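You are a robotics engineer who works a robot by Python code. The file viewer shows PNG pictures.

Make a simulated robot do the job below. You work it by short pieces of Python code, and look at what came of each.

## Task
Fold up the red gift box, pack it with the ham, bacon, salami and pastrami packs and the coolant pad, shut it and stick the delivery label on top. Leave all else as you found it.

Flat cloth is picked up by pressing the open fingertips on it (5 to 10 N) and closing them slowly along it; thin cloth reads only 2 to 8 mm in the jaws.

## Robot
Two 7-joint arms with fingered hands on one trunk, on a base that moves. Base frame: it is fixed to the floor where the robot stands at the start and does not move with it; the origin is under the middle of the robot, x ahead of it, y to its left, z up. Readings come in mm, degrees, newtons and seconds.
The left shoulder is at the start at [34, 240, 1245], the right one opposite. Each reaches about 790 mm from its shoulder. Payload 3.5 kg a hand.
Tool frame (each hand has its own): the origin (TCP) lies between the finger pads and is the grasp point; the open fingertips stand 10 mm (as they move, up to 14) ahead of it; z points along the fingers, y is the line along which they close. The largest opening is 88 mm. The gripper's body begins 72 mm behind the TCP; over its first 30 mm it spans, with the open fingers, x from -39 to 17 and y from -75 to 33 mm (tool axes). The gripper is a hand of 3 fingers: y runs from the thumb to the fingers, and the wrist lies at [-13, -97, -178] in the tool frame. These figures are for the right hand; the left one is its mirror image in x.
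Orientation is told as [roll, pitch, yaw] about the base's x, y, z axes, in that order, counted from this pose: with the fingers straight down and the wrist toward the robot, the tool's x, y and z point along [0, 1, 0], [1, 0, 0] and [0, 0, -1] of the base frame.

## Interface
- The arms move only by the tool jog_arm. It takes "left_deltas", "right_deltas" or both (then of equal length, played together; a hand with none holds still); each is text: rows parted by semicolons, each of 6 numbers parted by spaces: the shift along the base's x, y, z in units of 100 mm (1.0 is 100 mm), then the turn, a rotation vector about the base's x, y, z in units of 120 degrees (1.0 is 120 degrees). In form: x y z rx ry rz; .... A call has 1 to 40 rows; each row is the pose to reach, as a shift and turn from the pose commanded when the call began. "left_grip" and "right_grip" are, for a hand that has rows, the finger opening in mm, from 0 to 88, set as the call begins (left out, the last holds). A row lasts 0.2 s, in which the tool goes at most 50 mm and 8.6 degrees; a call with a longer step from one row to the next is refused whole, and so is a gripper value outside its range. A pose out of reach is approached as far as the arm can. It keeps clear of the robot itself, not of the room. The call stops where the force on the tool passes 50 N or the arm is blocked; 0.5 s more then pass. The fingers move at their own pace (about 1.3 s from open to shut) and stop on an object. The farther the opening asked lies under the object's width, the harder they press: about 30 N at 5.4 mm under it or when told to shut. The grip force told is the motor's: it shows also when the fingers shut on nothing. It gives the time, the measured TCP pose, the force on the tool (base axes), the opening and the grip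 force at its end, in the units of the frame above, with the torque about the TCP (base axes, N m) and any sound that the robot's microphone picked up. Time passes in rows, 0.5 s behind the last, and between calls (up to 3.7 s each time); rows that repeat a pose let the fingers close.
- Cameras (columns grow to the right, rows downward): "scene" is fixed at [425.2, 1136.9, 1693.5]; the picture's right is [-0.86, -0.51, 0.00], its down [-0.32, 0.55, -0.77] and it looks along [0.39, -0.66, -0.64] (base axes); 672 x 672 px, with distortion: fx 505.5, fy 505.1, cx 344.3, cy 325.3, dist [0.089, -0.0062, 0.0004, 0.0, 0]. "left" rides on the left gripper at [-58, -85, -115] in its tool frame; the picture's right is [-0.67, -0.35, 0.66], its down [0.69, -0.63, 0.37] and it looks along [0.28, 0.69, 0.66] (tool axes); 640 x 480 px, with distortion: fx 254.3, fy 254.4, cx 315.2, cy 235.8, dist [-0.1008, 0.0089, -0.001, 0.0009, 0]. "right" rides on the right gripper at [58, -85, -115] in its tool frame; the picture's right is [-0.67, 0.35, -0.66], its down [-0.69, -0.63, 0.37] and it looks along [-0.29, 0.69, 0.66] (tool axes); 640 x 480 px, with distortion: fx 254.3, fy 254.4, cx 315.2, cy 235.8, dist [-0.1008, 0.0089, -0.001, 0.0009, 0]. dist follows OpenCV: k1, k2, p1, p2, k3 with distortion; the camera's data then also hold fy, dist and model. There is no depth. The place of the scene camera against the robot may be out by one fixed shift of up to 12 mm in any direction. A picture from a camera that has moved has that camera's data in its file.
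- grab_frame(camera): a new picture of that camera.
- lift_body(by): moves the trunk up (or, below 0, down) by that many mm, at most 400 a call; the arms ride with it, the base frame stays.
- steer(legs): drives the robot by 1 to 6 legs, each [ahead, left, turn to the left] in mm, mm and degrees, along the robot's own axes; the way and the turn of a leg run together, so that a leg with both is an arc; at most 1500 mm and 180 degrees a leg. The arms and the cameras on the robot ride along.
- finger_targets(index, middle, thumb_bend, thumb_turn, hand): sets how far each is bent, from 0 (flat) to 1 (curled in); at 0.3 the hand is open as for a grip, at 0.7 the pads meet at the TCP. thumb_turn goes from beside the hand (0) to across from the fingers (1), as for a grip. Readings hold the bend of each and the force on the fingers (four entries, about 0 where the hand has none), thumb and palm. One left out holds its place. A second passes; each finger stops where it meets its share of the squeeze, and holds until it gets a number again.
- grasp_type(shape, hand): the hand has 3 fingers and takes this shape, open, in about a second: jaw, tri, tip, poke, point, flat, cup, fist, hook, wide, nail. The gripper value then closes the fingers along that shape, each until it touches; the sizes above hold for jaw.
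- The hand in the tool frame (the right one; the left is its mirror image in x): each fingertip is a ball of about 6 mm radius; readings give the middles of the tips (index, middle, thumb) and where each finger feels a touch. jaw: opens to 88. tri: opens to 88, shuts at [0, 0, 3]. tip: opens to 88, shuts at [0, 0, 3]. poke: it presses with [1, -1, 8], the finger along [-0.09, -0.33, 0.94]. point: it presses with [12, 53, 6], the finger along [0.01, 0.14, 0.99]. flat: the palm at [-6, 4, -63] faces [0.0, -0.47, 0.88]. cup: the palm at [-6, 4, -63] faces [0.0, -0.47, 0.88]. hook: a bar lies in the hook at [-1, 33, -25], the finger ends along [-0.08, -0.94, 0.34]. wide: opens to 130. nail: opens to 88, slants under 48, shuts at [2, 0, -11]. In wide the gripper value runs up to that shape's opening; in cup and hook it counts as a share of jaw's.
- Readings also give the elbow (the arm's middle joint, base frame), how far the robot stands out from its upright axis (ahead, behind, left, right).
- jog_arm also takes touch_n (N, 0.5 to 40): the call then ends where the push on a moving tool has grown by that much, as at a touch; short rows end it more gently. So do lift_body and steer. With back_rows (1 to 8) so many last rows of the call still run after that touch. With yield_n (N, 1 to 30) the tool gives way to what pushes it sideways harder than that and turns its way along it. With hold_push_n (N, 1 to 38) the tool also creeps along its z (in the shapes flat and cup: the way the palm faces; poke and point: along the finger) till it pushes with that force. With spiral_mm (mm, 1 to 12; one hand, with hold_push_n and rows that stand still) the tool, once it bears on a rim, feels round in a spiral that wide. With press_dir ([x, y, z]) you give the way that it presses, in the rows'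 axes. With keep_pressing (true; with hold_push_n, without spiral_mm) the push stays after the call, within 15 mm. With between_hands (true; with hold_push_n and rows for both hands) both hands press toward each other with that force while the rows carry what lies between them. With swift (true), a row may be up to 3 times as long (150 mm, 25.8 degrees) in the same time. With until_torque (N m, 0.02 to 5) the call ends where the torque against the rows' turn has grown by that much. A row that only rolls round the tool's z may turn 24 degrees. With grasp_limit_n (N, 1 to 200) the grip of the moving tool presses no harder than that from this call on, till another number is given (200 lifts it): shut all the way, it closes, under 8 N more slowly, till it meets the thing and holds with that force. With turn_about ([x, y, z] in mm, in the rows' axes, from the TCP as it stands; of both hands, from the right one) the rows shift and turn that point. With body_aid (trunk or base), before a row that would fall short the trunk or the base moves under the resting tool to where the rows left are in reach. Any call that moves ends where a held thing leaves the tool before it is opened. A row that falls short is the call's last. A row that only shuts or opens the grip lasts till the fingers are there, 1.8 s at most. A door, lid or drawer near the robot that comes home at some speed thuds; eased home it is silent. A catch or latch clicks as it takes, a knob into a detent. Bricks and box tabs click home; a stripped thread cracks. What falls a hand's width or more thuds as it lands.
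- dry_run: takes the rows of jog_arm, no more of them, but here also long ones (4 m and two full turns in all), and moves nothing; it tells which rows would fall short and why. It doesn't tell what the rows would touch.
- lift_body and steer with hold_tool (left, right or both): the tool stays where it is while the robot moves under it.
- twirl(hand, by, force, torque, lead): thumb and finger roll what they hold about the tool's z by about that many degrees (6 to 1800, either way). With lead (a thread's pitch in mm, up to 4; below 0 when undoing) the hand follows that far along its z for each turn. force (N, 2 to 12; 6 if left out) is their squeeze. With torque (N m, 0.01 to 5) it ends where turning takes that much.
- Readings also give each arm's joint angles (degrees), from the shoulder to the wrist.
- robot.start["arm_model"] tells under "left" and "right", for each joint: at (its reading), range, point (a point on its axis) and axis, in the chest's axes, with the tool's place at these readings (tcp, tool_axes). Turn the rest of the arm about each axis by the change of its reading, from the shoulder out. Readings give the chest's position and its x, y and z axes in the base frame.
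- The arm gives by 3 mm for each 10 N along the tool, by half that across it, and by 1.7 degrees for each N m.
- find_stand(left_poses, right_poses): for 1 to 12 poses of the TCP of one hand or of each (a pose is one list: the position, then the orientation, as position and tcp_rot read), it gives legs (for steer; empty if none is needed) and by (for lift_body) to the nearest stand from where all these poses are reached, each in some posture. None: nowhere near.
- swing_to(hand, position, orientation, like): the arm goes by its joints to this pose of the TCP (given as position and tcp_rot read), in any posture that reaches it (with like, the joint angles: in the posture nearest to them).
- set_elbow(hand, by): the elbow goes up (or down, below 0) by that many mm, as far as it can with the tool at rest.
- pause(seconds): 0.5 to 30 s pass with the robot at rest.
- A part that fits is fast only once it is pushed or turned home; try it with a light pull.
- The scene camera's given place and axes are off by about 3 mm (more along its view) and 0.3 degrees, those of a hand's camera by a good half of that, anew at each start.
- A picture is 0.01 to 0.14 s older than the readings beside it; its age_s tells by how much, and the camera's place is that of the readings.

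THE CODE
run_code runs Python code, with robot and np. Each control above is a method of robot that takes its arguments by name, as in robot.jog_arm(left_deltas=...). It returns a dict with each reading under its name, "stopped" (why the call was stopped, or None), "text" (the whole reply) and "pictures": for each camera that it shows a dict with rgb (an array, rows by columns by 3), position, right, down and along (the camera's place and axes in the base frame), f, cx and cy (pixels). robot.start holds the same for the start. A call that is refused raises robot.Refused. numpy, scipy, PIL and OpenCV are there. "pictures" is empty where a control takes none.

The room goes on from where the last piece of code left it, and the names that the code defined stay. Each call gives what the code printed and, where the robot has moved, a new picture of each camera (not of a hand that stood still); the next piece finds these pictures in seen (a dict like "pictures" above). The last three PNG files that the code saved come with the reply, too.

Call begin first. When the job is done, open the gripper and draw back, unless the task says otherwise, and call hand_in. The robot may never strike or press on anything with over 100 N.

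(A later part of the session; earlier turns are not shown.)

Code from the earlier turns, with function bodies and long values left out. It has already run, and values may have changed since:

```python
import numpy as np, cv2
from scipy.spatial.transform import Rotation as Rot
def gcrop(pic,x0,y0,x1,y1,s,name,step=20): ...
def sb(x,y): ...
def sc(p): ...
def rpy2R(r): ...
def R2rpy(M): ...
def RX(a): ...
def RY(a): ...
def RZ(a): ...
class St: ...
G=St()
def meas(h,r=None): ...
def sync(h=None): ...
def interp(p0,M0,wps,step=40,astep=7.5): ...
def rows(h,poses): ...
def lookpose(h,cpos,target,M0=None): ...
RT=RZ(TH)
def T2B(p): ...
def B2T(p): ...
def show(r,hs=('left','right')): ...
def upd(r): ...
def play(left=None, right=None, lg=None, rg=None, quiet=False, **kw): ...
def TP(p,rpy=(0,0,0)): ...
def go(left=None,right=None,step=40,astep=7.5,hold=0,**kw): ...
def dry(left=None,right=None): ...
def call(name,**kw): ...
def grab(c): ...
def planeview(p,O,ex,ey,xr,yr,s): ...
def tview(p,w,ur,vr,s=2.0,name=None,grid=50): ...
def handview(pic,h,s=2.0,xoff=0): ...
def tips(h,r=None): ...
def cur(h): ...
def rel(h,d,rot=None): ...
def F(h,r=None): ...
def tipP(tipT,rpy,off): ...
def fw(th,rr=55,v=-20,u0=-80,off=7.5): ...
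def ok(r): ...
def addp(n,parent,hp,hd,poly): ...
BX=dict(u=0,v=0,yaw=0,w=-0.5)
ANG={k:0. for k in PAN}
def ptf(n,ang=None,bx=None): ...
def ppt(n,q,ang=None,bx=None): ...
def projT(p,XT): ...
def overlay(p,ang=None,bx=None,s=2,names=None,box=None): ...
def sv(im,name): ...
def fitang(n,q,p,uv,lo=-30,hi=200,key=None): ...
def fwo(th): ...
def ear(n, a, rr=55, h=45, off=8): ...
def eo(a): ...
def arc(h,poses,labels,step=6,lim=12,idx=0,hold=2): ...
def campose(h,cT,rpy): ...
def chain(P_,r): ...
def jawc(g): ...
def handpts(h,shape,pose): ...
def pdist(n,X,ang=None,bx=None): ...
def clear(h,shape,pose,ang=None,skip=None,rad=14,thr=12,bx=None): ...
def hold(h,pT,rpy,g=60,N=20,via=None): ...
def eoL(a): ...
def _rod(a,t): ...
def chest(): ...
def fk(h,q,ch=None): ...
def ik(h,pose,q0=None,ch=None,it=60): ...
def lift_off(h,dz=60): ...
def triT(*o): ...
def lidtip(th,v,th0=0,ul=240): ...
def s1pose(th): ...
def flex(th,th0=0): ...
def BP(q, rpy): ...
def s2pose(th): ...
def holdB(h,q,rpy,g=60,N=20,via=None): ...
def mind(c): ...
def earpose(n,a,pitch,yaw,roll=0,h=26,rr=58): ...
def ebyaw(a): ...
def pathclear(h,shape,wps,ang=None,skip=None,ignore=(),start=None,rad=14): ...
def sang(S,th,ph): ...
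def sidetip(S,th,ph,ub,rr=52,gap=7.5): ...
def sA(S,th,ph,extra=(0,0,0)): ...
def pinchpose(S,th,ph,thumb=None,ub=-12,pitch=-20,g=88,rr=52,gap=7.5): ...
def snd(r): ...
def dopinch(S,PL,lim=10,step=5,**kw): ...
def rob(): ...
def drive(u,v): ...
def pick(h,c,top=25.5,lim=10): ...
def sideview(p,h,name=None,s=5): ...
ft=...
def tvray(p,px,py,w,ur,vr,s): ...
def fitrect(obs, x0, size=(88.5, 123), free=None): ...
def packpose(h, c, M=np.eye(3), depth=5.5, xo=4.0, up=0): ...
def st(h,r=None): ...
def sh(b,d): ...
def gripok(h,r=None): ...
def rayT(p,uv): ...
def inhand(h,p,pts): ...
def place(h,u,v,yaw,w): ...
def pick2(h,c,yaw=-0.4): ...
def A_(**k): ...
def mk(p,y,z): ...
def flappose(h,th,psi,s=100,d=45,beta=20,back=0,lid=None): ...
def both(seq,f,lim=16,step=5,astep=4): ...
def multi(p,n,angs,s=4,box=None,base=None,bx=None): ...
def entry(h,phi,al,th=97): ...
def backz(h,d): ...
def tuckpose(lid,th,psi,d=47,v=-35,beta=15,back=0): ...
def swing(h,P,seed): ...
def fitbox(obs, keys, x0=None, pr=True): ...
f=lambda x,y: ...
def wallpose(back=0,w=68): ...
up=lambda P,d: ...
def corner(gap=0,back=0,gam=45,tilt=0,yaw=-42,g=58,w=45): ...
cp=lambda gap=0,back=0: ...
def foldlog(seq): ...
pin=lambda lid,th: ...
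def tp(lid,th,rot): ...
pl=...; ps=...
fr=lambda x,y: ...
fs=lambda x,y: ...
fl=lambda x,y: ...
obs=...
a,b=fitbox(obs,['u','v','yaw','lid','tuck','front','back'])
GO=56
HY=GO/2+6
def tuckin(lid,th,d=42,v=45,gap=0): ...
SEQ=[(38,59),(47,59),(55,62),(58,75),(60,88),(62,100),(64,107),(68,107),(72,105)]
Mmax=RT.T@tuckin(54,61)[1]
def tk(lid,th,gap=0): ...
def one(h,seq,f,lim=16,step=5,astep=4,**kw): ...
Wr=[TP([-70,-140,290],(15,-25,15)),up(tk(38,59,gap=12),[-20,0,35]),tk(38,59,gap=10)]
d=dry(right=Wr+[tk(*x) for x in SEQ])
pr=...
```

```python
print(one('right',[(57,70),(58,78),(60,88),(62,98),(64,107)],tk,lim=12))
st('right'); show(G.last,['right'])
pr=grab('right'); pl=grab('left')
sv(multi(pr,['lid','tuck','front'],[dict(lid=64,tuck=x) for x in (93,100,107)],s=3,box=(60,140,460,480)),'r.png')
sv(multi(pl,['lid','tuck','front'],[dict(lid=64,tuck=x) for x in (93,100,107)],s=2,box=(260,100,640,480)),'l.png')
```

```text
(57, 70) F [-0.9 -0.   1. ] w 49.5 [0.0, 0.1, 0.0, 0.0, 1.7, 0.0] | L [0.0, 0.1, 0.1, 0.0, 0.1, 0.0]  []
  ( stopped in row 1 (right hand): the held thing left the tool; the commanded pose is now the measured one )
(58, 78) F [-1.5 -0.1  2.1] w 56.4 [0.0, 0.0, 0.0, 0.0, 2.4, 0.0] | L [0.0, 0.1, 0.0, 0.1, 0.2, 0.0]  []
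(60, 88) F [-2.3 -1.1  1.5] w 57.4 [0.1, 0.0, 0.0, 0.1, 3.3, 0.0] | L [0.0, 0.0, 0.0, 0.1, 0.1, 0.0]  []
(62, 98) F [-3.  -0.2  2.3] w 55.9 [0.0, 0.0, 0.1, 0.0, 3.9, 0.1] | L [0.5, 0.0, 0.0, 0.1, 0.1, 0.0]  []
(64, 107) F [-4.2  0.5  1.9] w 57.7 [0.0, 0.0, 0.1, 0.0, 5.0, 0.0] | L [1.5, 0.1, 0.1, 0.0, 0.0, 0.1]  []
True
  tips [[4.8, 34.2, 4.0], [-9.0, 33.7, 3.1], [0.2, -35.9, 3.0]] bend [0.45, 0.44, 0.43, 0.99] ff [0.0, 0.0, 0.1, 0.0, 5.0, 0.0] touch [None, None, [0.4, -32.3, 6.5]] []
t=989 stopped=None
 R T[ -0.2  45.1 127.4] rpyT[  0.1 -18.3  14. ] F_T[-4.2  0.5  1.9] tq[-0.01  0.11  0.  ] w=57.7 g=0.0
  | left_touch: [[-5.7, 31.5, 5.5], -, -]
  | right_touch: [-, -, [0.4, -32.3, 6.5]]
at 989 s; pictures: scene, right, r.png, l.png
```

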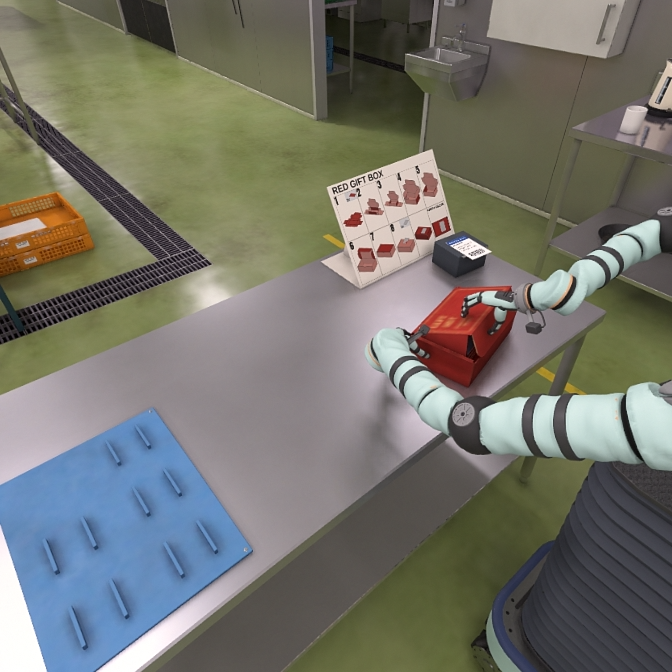

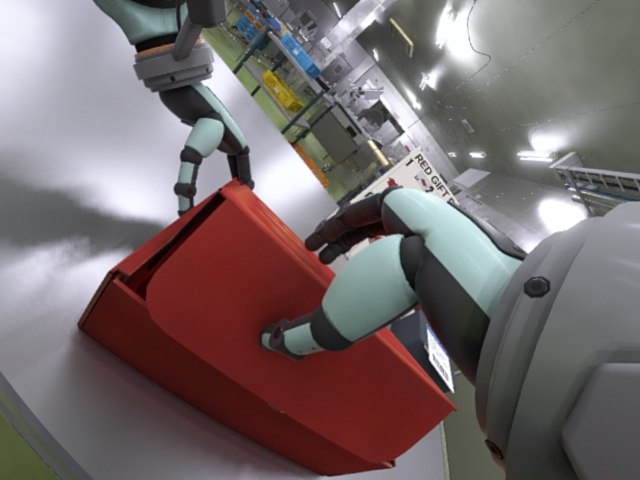

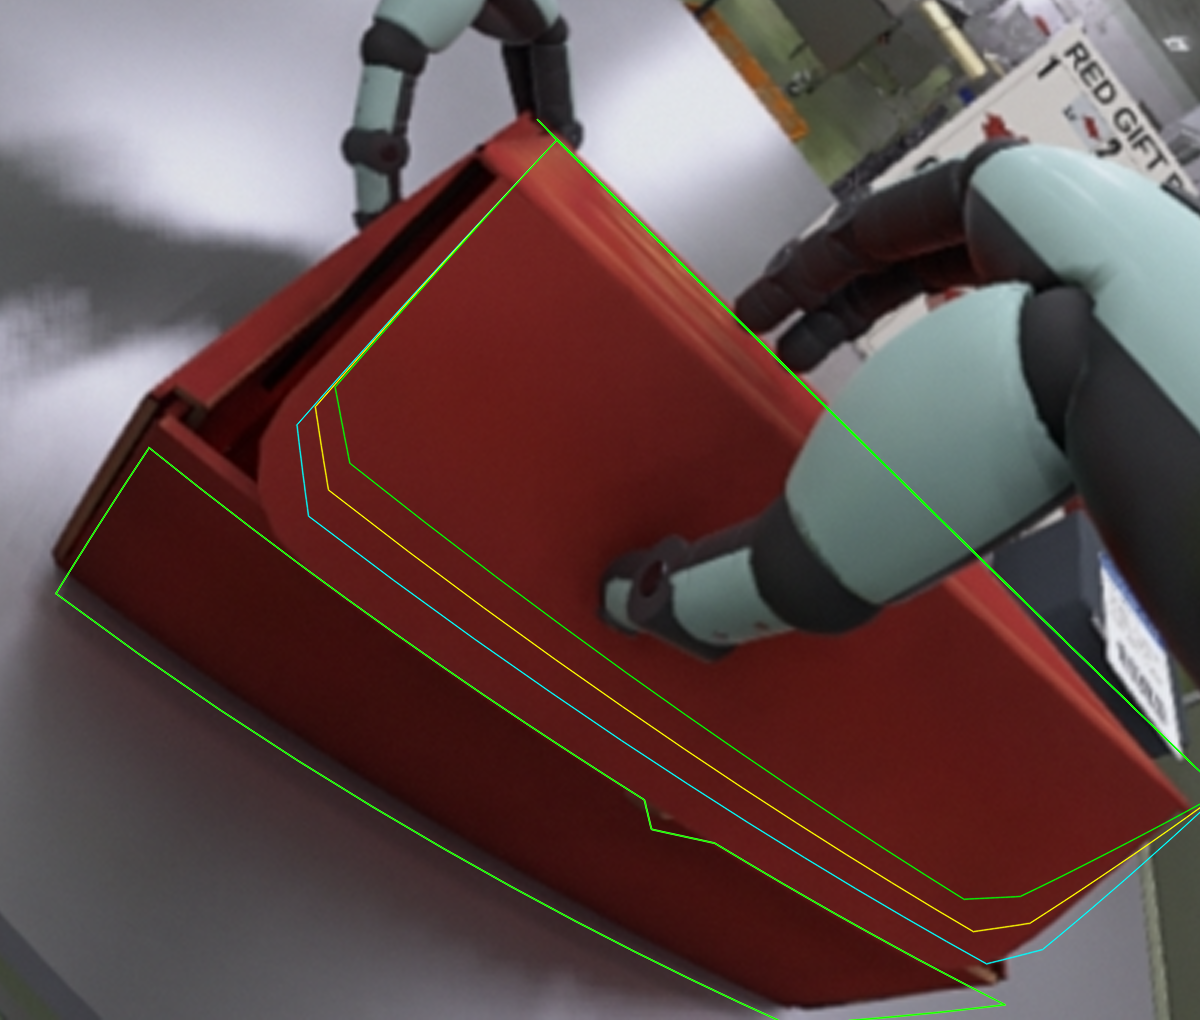

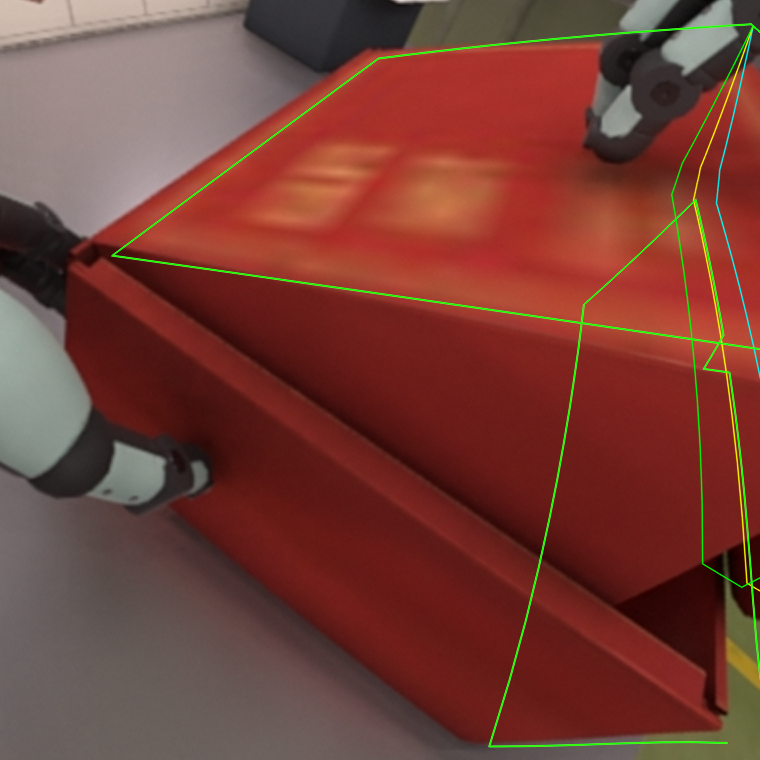

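```python
fr=lambda x,y:np.array([(x+.5)/3-.5+60,(y+.5)/3-.5+140]); fl=lambda x,y:np.array([(x+.5)/2-.5+260,(y+.5)/2-.5+100])
ps=grab('scene')
obs=[(pr,'front',[-158,120.5,-1.5],fr(162,420)),(pr,'base',[-81.5,123,-1.5],fr(56,562)),(pr,'base',[-81.5,-123,-1.5],fr(795,1008)),(pr,'front',[-158,-122,-1.5],fr(1003,982)),
     (pr,'lid',[313,112,-1],fr(487,150)),(pr,'lid',[313,-112,-1],fr(1192,802)),(pr,'tuck',[378,101,-1.5],fr(262,490)),
     (pl,'back',[159,122,0],fl(70,252)),(pl,'front',[-158,122,0],fl(720,712)),(pl,'base',[-81.5,123,-1.5],fl(468,740)),(pl,'back',[159,-112,-1.5],fl(372,50))]
a,b=fitbox(obs,['u','v','yaw','lid','tuck','front'],[52,10,14,67,92,88])
Rm,t=ptf('tuck',a,b); print('thumb in tuck coords',Rm.T@(tips('right')[2]-t))
Rm,t=ptf('base',a,b); print('tip',Rm.T@(ppt('tuck',[383,0,0],a,b)-t),'front top',Rm.T@(ppt('front',[-158,50,0],a,b)-t))
gcrop(pl,540,280,640,480,6,'l.png'); gcrop(ps,445,300,525,390,10,'s.png',step=10); gcrop(pr,90,250,410,480,4,'r.png')
```

```text
{'u': 54.3, 'v': 11.1, 'yaw': 13.5, 'lid': 68.8, 'tuck': 87.8, 'front': 89.0} [ 5.1 -1.4  2.3  1.1 -1.9  1.2  0.4  0.2  3.9  1.9 -0.8  2.8  1.7  1.5 -1.4  3.  -0.4  5.4 -1.6  2.  -3.   1.5]
thumb in tuck coords [346.4  45.8  -7.8]
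tip [-87.3  -0.   77.5] front top [-81.3  50.   78. ]
at 989 s; pictures: l.png, s.png, r.png
```

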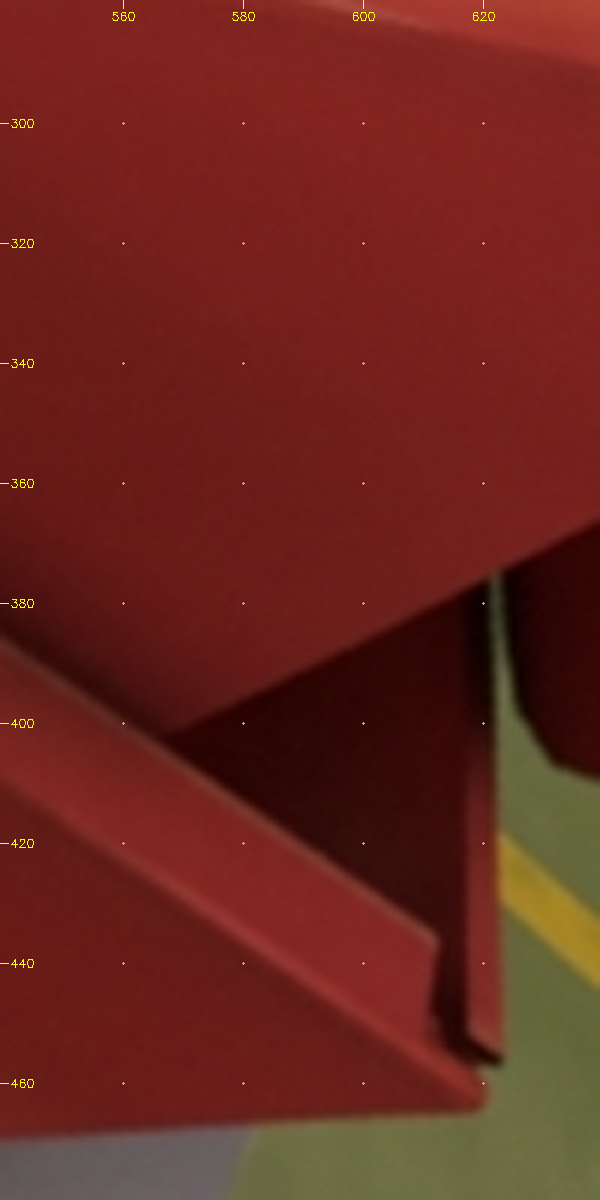

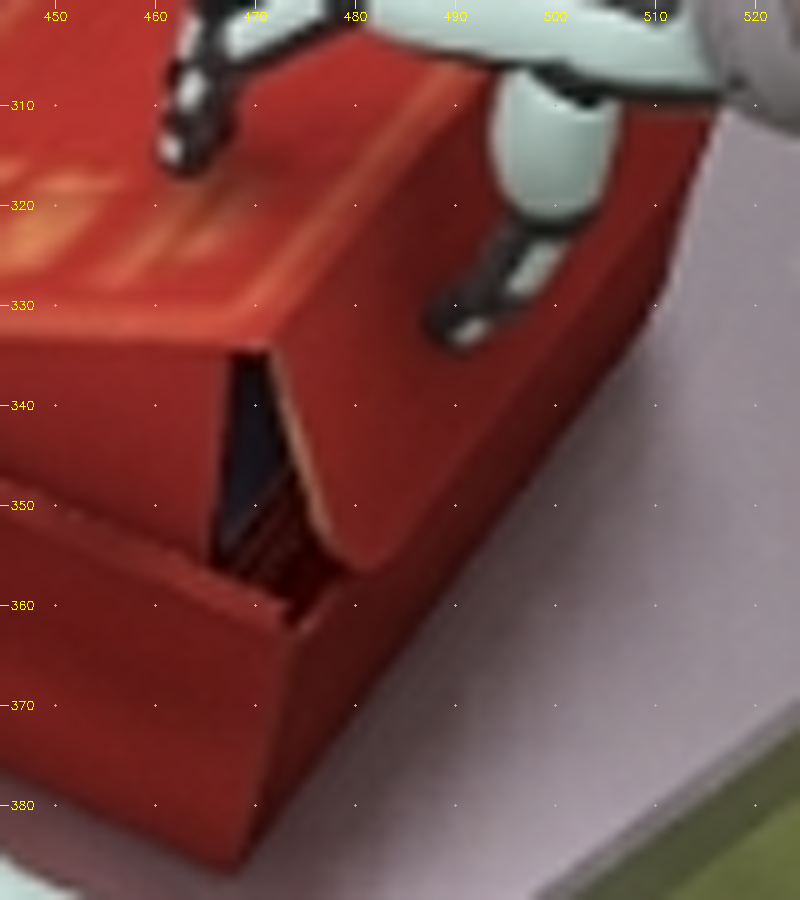

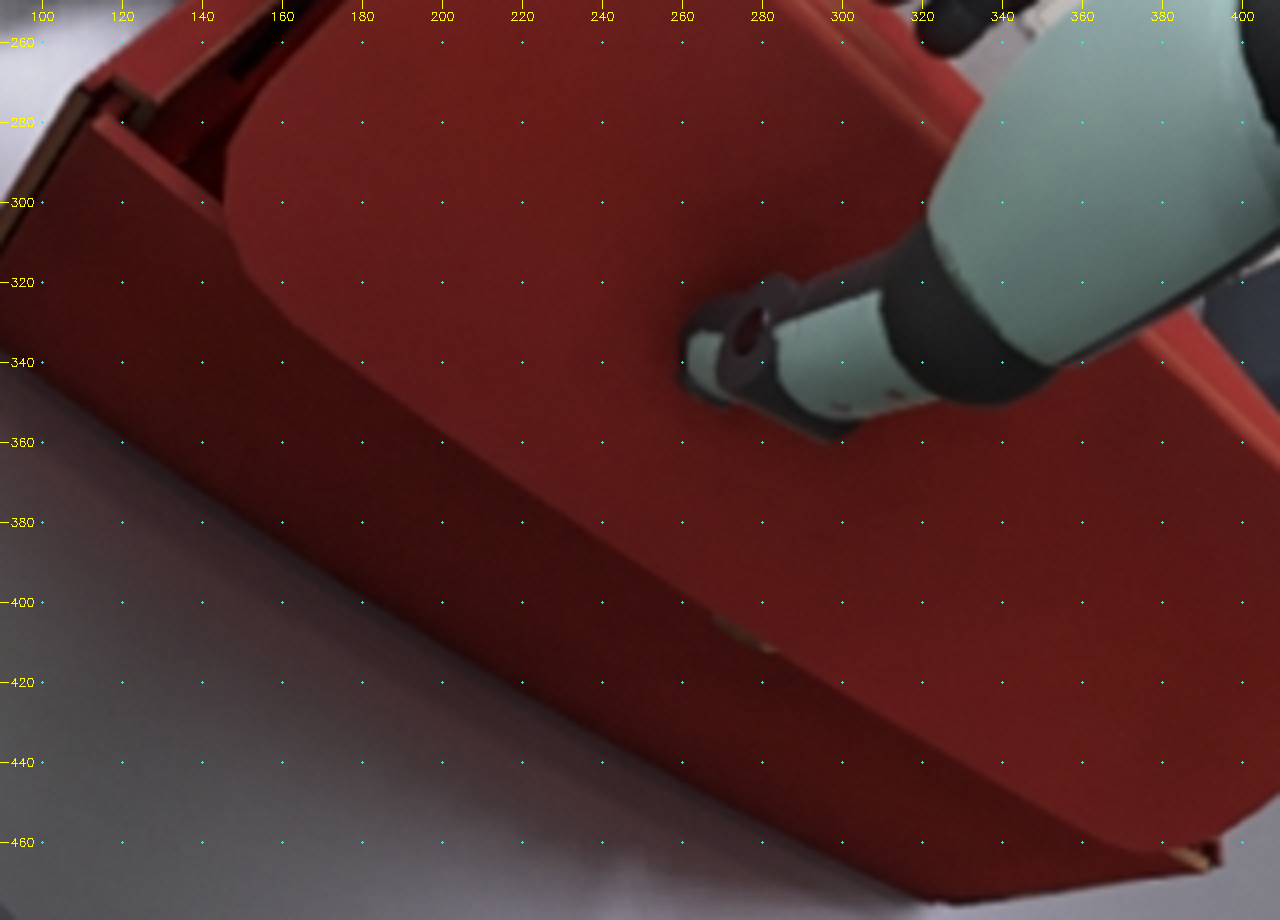

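```python
BX.update(b); ANG.update(a)
def tuckin(lid,th,d=34.5,v=45.8,gap=0,fgap=0):
    a=A_(lid=lid,tuck=th)
    Tb=ppt('tuck',[312+d,v,-7.5-gap],a)
    Rm,t=ptf('lid',a); q=Rm.T@(Tb-t)
    dn=-7.5-fgap-q[2]; ds=-np.sqrt((2*HY)**2-dn**2)
    Fb=Rm@(q+[ds,0,dn])+t
    y=(Fb-Tb)/(2*HY); ev=Rm@[0,1,0]; z=np.cross(ev,y)
    return mk((Fb+Tb)/2-3*z,y,z)
sync('right')
pc,Mc=G.cmd['right']; thumb_cmd=B2T(pc+Mc@[0,-HY,3])
OFF=thumb_cmd-ppt('tuck',[346.5,45.8,-7.5]); print('offset',OFF)
tk2=lambda lid,th,fg: up(tuckin(lid,th,fgap=fg),OFF*[1,1,0])
print(R2rpy(RT.T@tk2(68.8,87.8,10)[1]),B2T(tk2(68.8,87.8,10)[0]),cur('right')[0])
print(one('right',[(66,88,8),(63,90,6),(62,96,5),(62,103,5)],tk2,lim=12,step=3))
pr=grab('right'); pl=grab('left'); ps=grab('scene')
gcrop(pl,500,230,640,480,4,'l.png'); gcrop(ps,445,300,525,390,10,'s.png',step=10); gcrop(pr,60,160,480,480,3,'r.png')
```

```text
offset [1.6 0.2 0.8]
[ -0.  -25.5  13.5] [ -2.   44.4 130.3] [ -0.2  45.1 127.4]
(66, 88, 8) F [-4.3 -1.   1. ] w 57.2 [0.0, 0.1, 0.0, 0.1, 4.4, 0.1] | L [2.7, 0.0, 0.1, 0.1, 0.0, 0.0]  []
(63, 90, 6) F [-3.9 -1.2  0.8] w 55.9 [0.1, 0.0, 0.0, 0.0, 4.5, 0.0] | L [3.4, 0.0, 0.0, 0.0, 0.0, 0.0]  []
(62, 96, 5) F [-3.8 -1.8  1.9] w 56.0 [0.0, 0.1, 0.0, 0.0, 4.9, 0.0] | L [3.6, 0.0, 0.1, 0.0, 0.0, 0.0]  []
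(62, 103, 5) F [-4.8 -1.6  2. ] w 55.3 [0.0, 0.0, 0.1, 0.0, 5.3, 0.1] | L [3.7, 0.1, 0.0, 0.0, 0.0, 0.0]  []
True
at 993 s; pictures: scene, right, l.png, s.png, r.png
```

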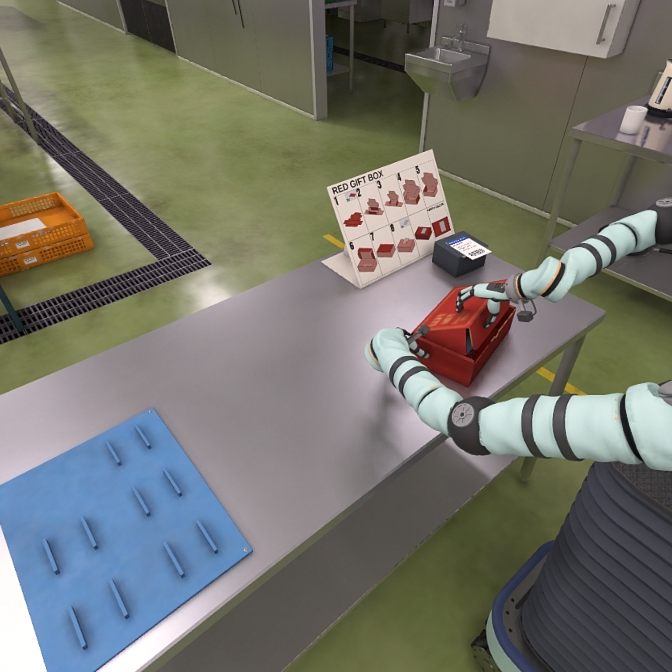

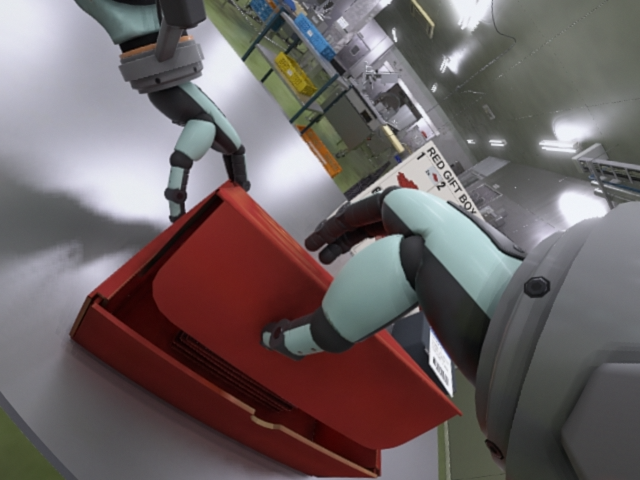

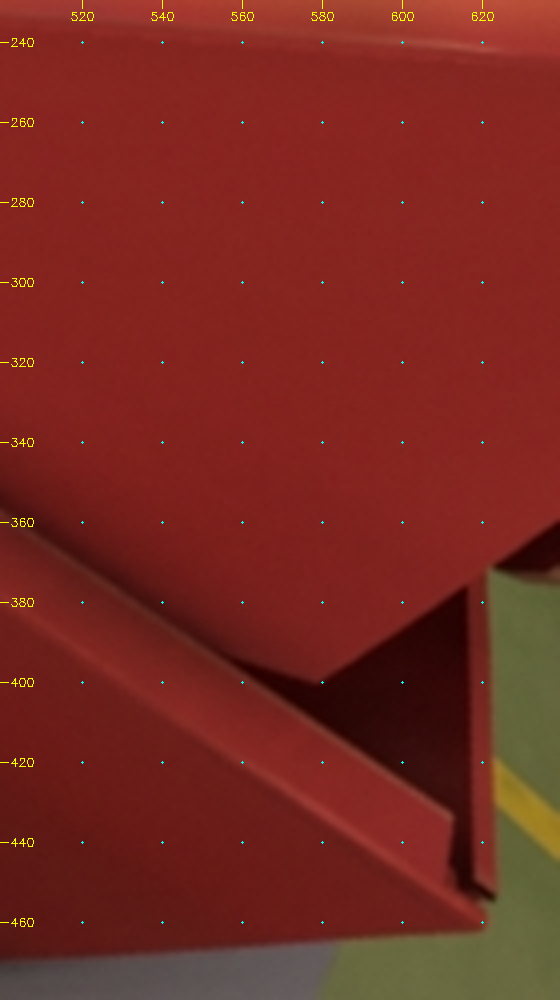

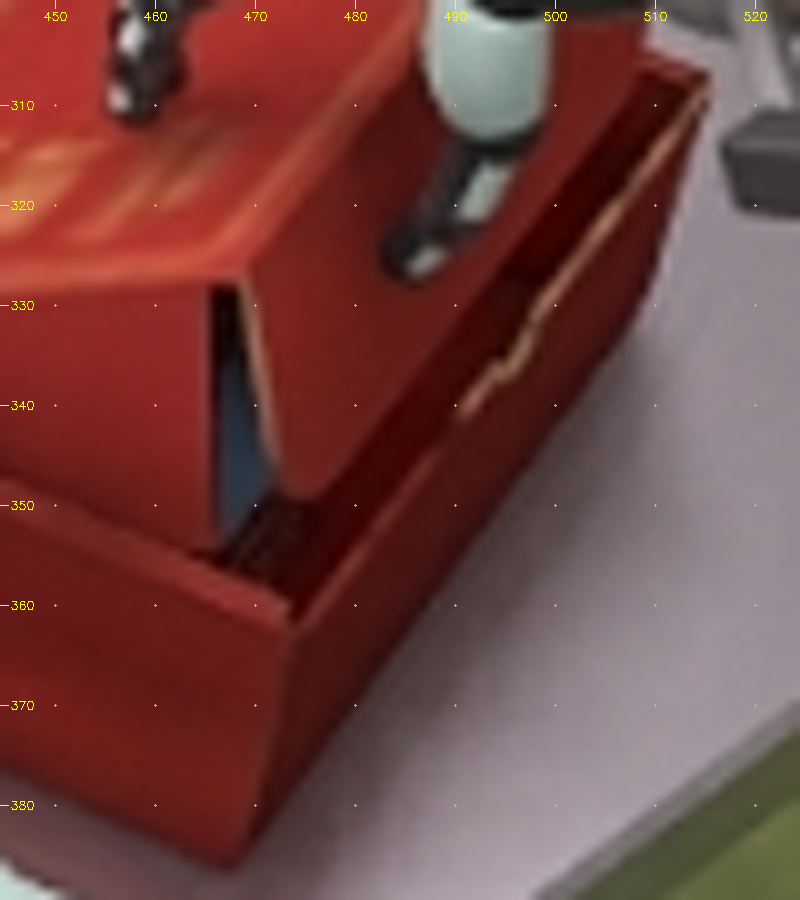

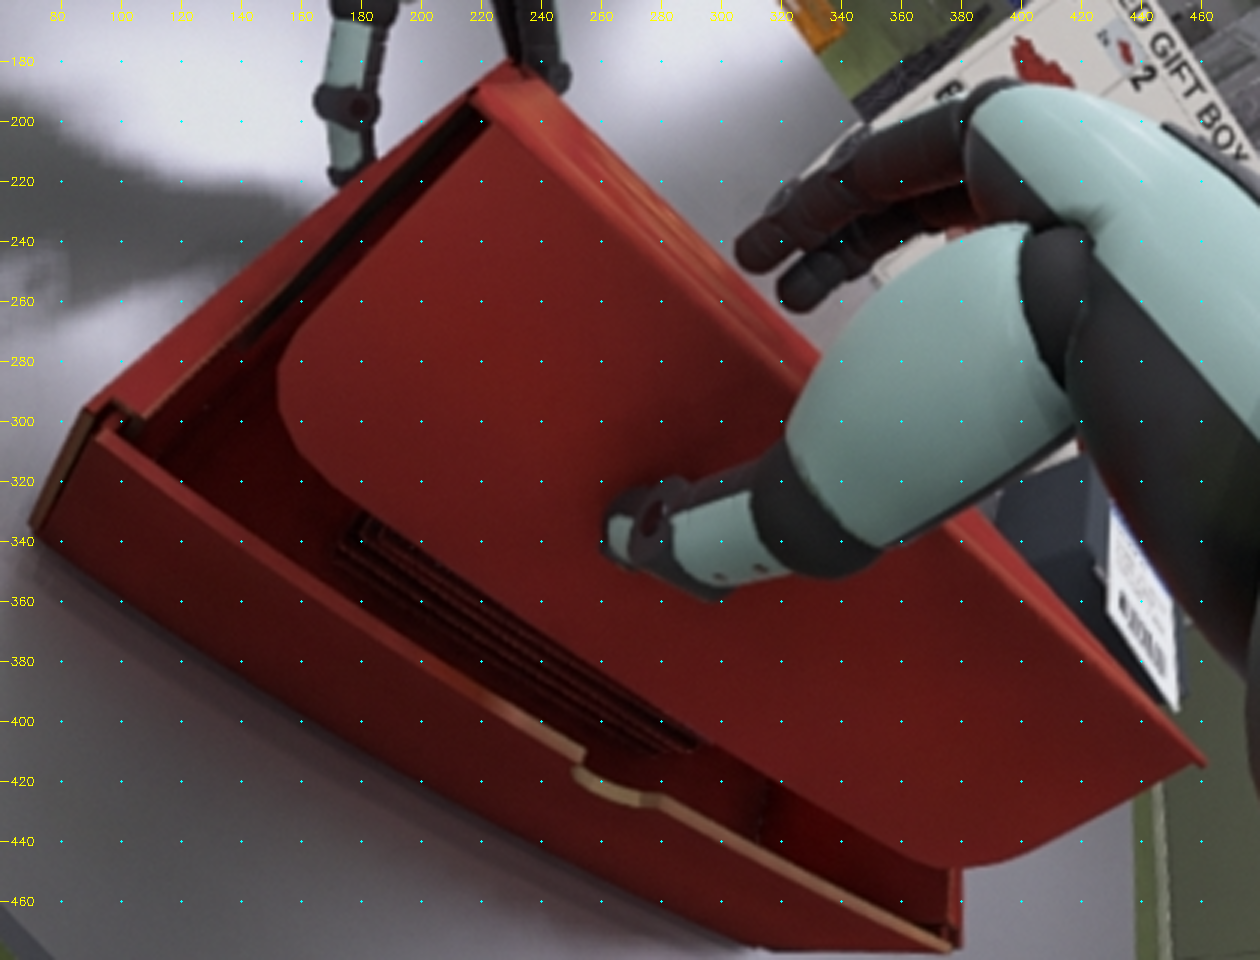

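```python
def fitnow(pts,extra=[],keys=['u','v','yaw','lid','tuck']):
    names={'ftl':('front',[-158,120.5,-1.5]),'bl':('base',[-81.5,123,-1.5]),'br':('base',[-81.5,-123,-1.5]),'ftr':('front',[-158,-122,-1.5]),'ll':('lid',[313,112,-1]),'lr':('lid',[313,-112,-1]),'tl':('tuck',[378,101,-1.5]),'tr':('tuck',[378,-101,-1.5])}
    a,b=fitbox([(pr,*names[k],uv) for k,uv in pts.items()]+extra,keys)
    Rm,t=ptf('tuck',a,b); print('thumb in tuck coords',Rm.T@(tips('right')[2]-t))
    Rm,t=ptf('base',a,b); print('tip',Rm.T@(ppt('tuck',[383,0,0],a,b)-t),'front top',Rm.T@(ppt('front',[-158,50,0],a,b)-t))
    return a,b
a,b=fitnow(dict(ftl=(92.5,303.5),bl=(70,337),br=(313,476),ftr=(378,477),ll=(217,190),lr=(461.5,415),tl=(154,300),tr=(383,449)),[(pl,'front',[-158,122,0],(622,454)),(pl,'dustL',[281,181,0],(579,400))])
```

```text
{'u': 54.5, 'v': 12.8, 'yaw': 14.8, 'lid': 61.7, 'tuck': 103.1} [-0.2  3.1 -0.9  4.4 -2.1  1.4  0.4  0.3  4.6  1.6 -0.  -2.8 -0.7 -1.1 -0.5  0.6 -1.9  4.3 -4.1  0.1]
thumb in tuck coords [345.4  44.5  -5.9]
tip [-69.1   0.   90.4] front top [-81.3  50.   78. ]
at 993 s; pictures: none, as the robot has not moved
```

```python
print(one('right',[(65,103,2),(68,103,0),(71,102,0),(75,101,0)],tk2,lim=12,step=3))
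pr=grab('right'); pl=grab('left'); ps=grab('scene')
gcrop(ps,445,300,525,390,10,'s.png',step=10); gcrop(pr,60,160,480,480,3,'r.png'); print(tips('right'))
```

```text
(65, 103, 2) F [-4.2 -1.3  2.7] w 57.6 [0.1, 0.0, 0.0, 0.0, 4.8, 0.0] | L [4.0, 0.0, 0.0, 0.1, 0.0, 0.0]  []
(68, 103, 0) F [-2.7 -1.   2.2] w 56.1 [0.1, 0.1, 0.0, 0.0, 4.1, 0.0] | L [3.7, 0.1, 0.1, 0.0, 0.1, 0.1]  []
(71, 102, 0) F [-2.6 -1.   1.7] w 55.7 [0.2, 0.1, 0.0, 0.0, 3.1, 0.1] | L [3.0, 0.1, 0.0, 0.0, 0.0, 0.0]  []
(75, 101, 0) F [-2.1 -0.5  2.4] w 57.5 [0.5, 0.5, 0.0, 0.0, 2.9, 0.0] | L [3.5, 0.0, 0.1, 0.0, 0.0, 0.0]  []
True
[[ 36.1  58.6 114.2]
 [ 38.6  45.  114.8]
 [-24.9  38.8  90.4]]
at 998 s; pictures: scene, right, s.png, r.png
```

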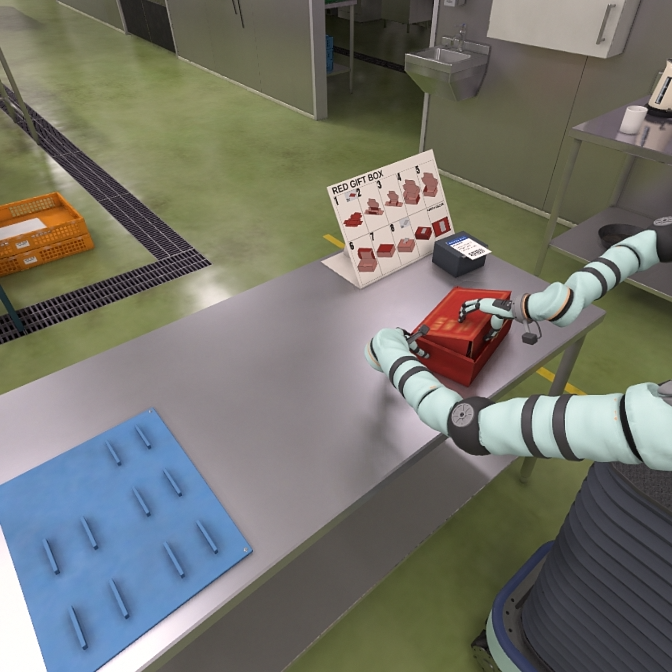

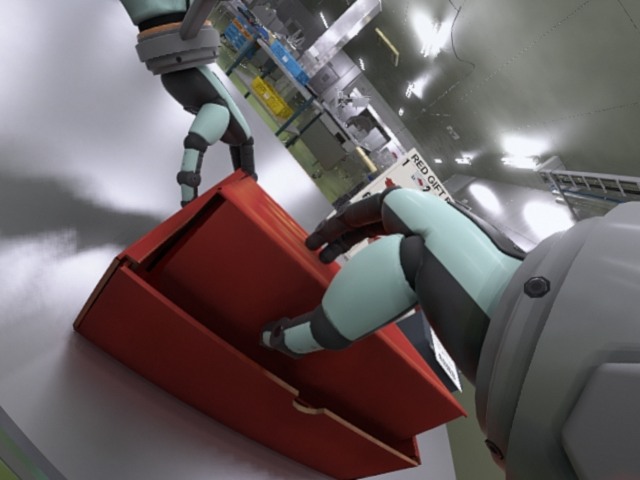

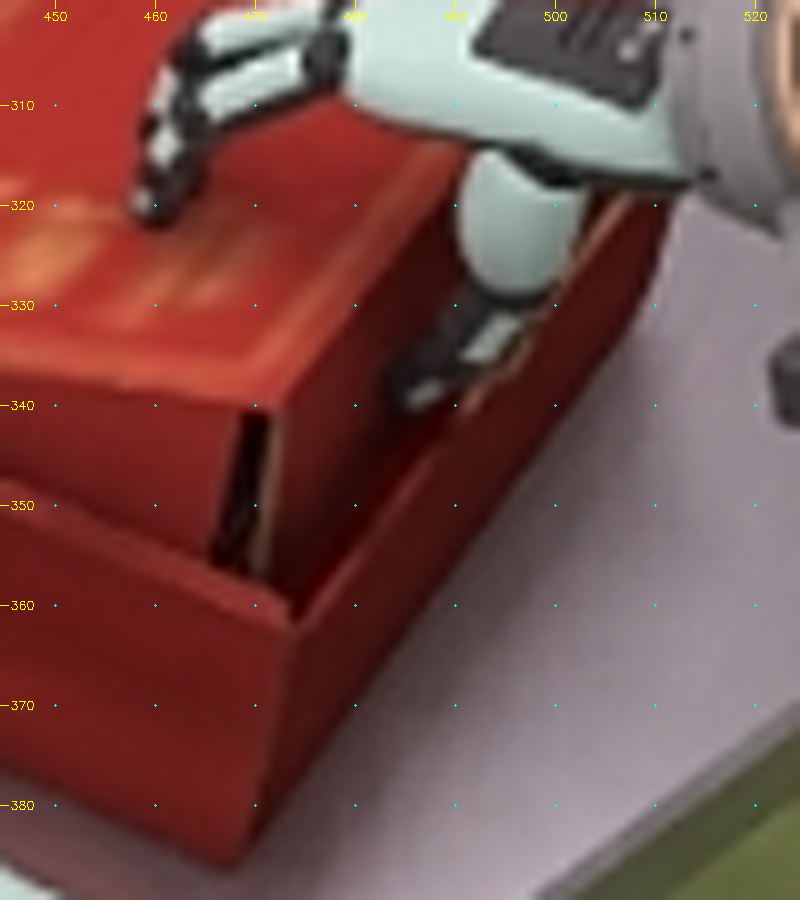

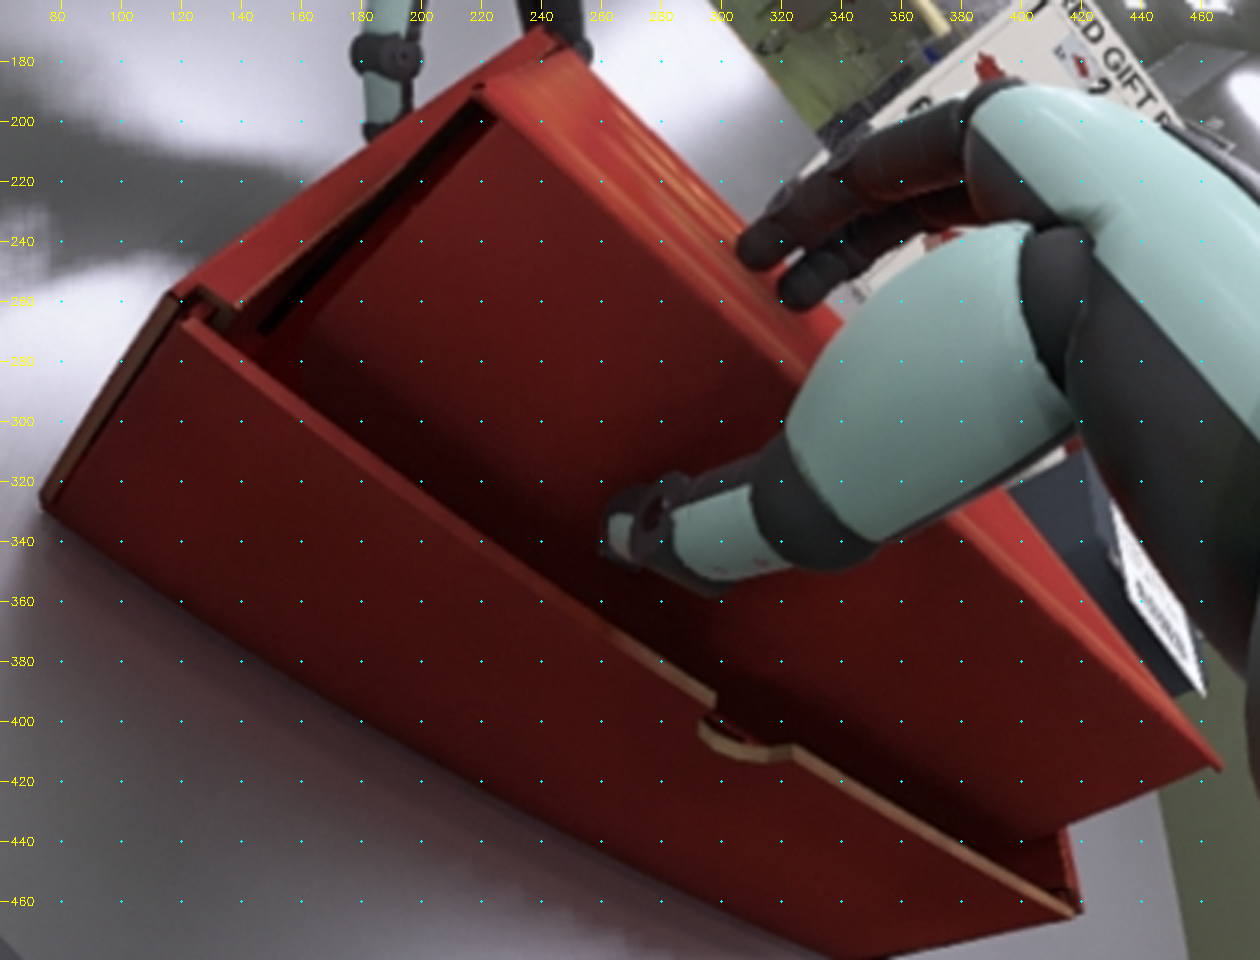

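```python
BX.update(u=54.5,v=12.3,yaw=14.4); ANG.update(lid=75,tuck=92)
sync('right')
pc,Mc=G.cmd['right']; fb=pc+Mc@[0,HY,3]
ax=RT@RZ(BX['yaw'])@[0,1,0]
M2=Rot.from_rotvec(ax*np.radians(17)).as_matrix()@Mc
print(one('right',[(0,)],lambda _:(fb-M2@[0,HY,3],M2),step=4,astep=3))
r=ft('right',thumb_bend=0.12); r=upd(robot.pause(seconds=0.6)); st('right',r); print(tips('right'))
Rl,tl_=ptf('lid'); ql=Rl.T@(B2T(fb)-tl_); print('finger on lid',ql)
def presslid(lid): 
    Fb=ppt('lid',[ql[0],ql[1],-7.5],A_(lid=lid)); return (T2B(Fb)-M2@[0,HY,3],M2)
print(one('right',[(79,),(83,),(87,),(90,)],presslid,lim=12,step=3)); print(tips('right'))
```

```text
(0,) F [-0.8 -0.4  1.9] w 55.8 [0.0, 1.5, 0.0, 0.1, 2.1, 0.0] | L [2.3, 0.0, 0.1, 0.1, 0.0, 0.0]  []
True
  tips [[4.8, 34.2, 4.0], [-9.0, 33.7, 3.1], [-4.7, -61.8, -3.7]] bend [0.44, 0.44, 0.13, 0.99] ff [0.0, 0.6, 0.0, 0.1, 0.0, 0.1] touch [None, [-9.0, 33.5, 9.8], None] []
[[ 37.4  59.1 114.7]
 [ 40.2  45.6 115.7]
 [-53.8  27.  114.8]]
finger on lid [256.6  44.6  -7.2]
(79,) F [ 1.3 -0.8  3.3] w 81.3 [0.1, 2.6, 0.1, 0.0, 0.1, 0.0] | L [0.4, 0.0, 0.1, 0.2, 0.0, 0.1]  []
(83,) F [0.8 0.8 2.1] w 81.4 [0.2, 2.6, 0.0, 0.1, 0.0, 0.1] | L [0.2, 0.0, 0.0, 0.0, 0.1, 0.0]  []
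(87,) F [-1.5  0.   2.5] w 81.4 [0.0, 2.6, 0.0, 0.0, 0.1, 0.0] | L [0.2, 0.1, 0.1, 0.0, 0.0, 0.0]  []
(90,) F [-0.8  0.   2.9] w 81.8 [0.0, 1.9, 0.1, 0.0, 0.0, 0.0] | L [0.1, 0.0, 0.1, 0.0, 0.1, 0.1]  []
True
[[ 30.5  56.9  90.5]
 [ 34.7  43.1  91.7]
 [-60.8  24.7  90.6]]
at 1005 s; pictures: scene, right
```

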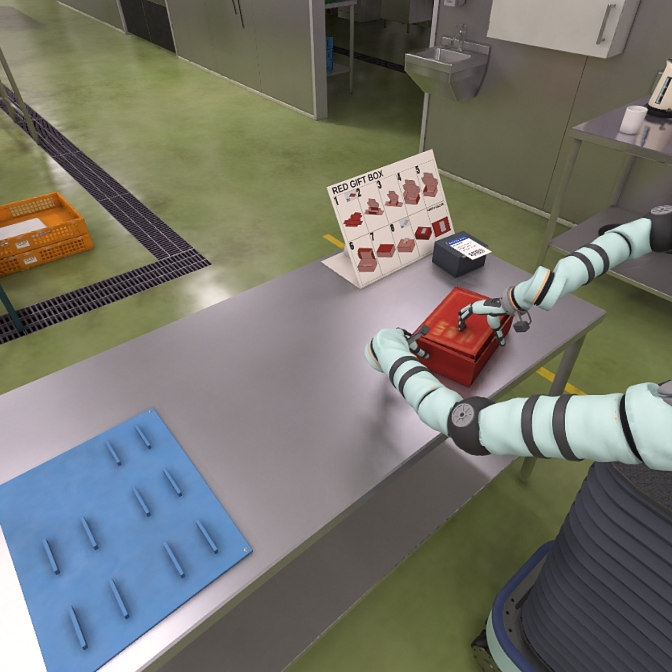

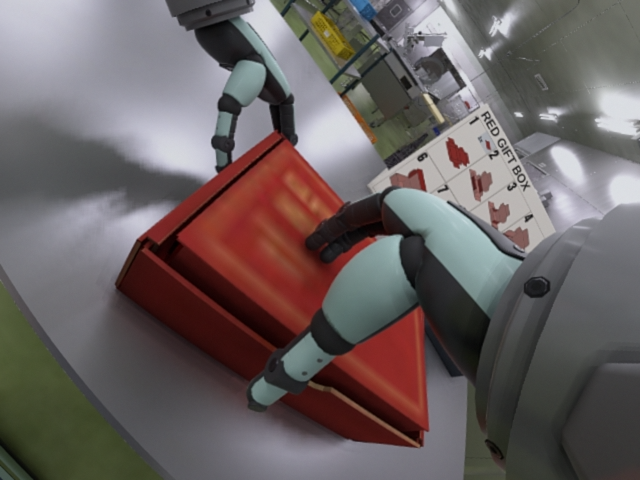

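```python
print(one('right',[(92,),(93.5,),(95,),(96.5,),(98,)],presslid,lim=9,step=2)); print(tips('right')); st('right')
```

```text
(92,) F [-0.4 -0.7  2.8] w 81.8 [0.3, 2.2, 0.1, 0.1, 0.0, 0.0] | L [0.0, 0.1, 0.0, 0.0, 0.0, 0.1]  []
(93.5,) F [ 0.1 -0.7  2.3] w 81.9 [0.4, 1.8, 0.0, 0.0, 0.1, 0.1] | L [0.1, 0.0, 0.1, 0.0, 0.0, 0.0]  []
(95,) F [0.1 0.  2.6] w 81.9 [0.9, 1.6, 0.1, 0.0, 0.1, 0.0] | L [0.0, 0.0, 0.0, 0.0, 0.1, 0.1]  []
(96.5,) F [-0.2 -0.6  6.8] w 81.8 [2.2, 4.3, 0.1, 0.1, 0.1, 0.0] | L [0.0, 0.0, 0.1, 0.1, 0.0, 0.0]  []
(98,) F [-1.  -0.7 11.1] w 82.0 [6.4, 4.0, 0.0, 0.1, 0.0, 0.0] | L [0.2, 0.0, 0.1, 0.1, 0.0, 0.0]  []
ABORT
False
[[ 30.3  56.2  81.9]
 [ 31.7  43.6  82.3]
 [-62.2  24.5  80.7]]
  tips [[4.5, 35.1, 3.4], [-8.1, 33.5, 2.9], [-4.5, -62.0, -4.2]] bend [0.44, 0.44, 0.09, 0.99] ff [6.4, 4.0, 0.0, 0.1, 0.0, 0.0] touch [[8.2, 37.6, 10.3], [-6.6, 34.3, 9.5], None] []
at 1008 s; pictures: scene, right
```

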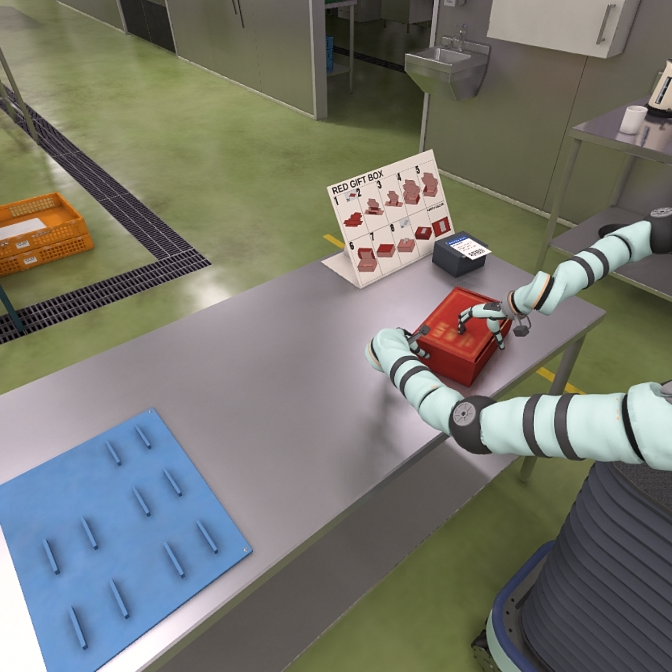

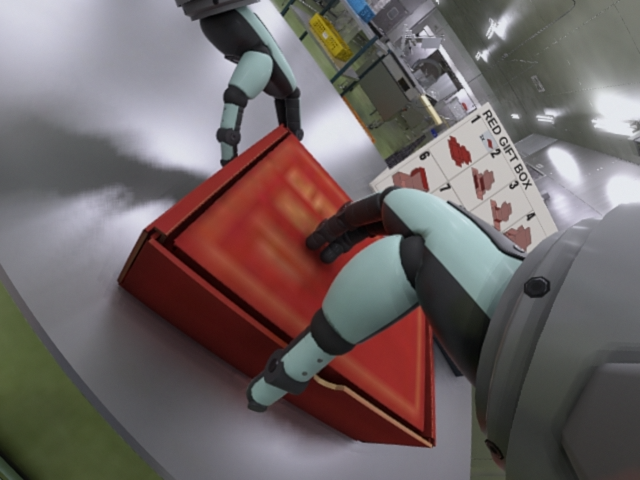

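```python
print(one('right',[(96,),(94,),(92,),(90,),(87,),(82,)],presslid,lim=14,step=2))
r=go(right=rel('right',[-10,0,45]),step=15,hold=2)
r=upd(robot.pause(seconds=3))
pr=grab('right'); pl=grab('left')
sv(multi(pl,['lid'],[dict(lid=x) for x in (86,90,94)],s=3,box=(280,100,640,480)),'l.png')
```

```text
(96,) F [-0.  -0.9  5.5] w 82.1 [2.9, 2.6, 0.1, 0.0, 0.1, 0.0] | L [0.0, 0.0, 0.0, 0.0, 0.0, 0.0]  []
(94,) F [ 0.  -0.4  0.5] w 81.2 [0.1, 0.1, 0.1, 0.0, 0.1, 0.0] | L [0.1, 0.0, 0.0, 0.0, 0.0, 0.0]  []
(92,) F [0.5 0.5 0.6] w 81.2 [0.0, 0.0, 0.1, 0.1, 0.1, 0.1] | L [0.0, 0.1, 0.0, 0.0, 0.0, 0.0]  []
(90,) F [-1.1  1.  -1.4] w 81.3 [0.0, 0.1, 0.0, 0.1, 0.1, 0.0] | L [0.0, 0.0, 0.0, 0.1, 0.1, 0.0]  []
(87,) F [ 0.8 -0.   0.4] w 81.3 [0.0, 0.0, 0.0, 0.0, 0.0, 0.1] | L [0.1, 0.0, 0.0, 0.1, 0.0, 0.0]  []
(82,) F [ 0.2 -0.2  0.8] w 81.3 [0.0, 0.0, 0.0, 0.0, 0.0, 0.0] | L [0.0, 0.0, 0.1, 0.0, 0.1, 0.0]  []
True
t=1015 stopped=None
 R T[ -8.1  42.9 149.7] rpyT[-0.2 -4.5 13.9] F_T[ 0.6 -0.4  0.6] tq[-0.    0.01  0.01] w=81.3 g=0.1
at 1018 s; pictures: scene, right, l.png
```

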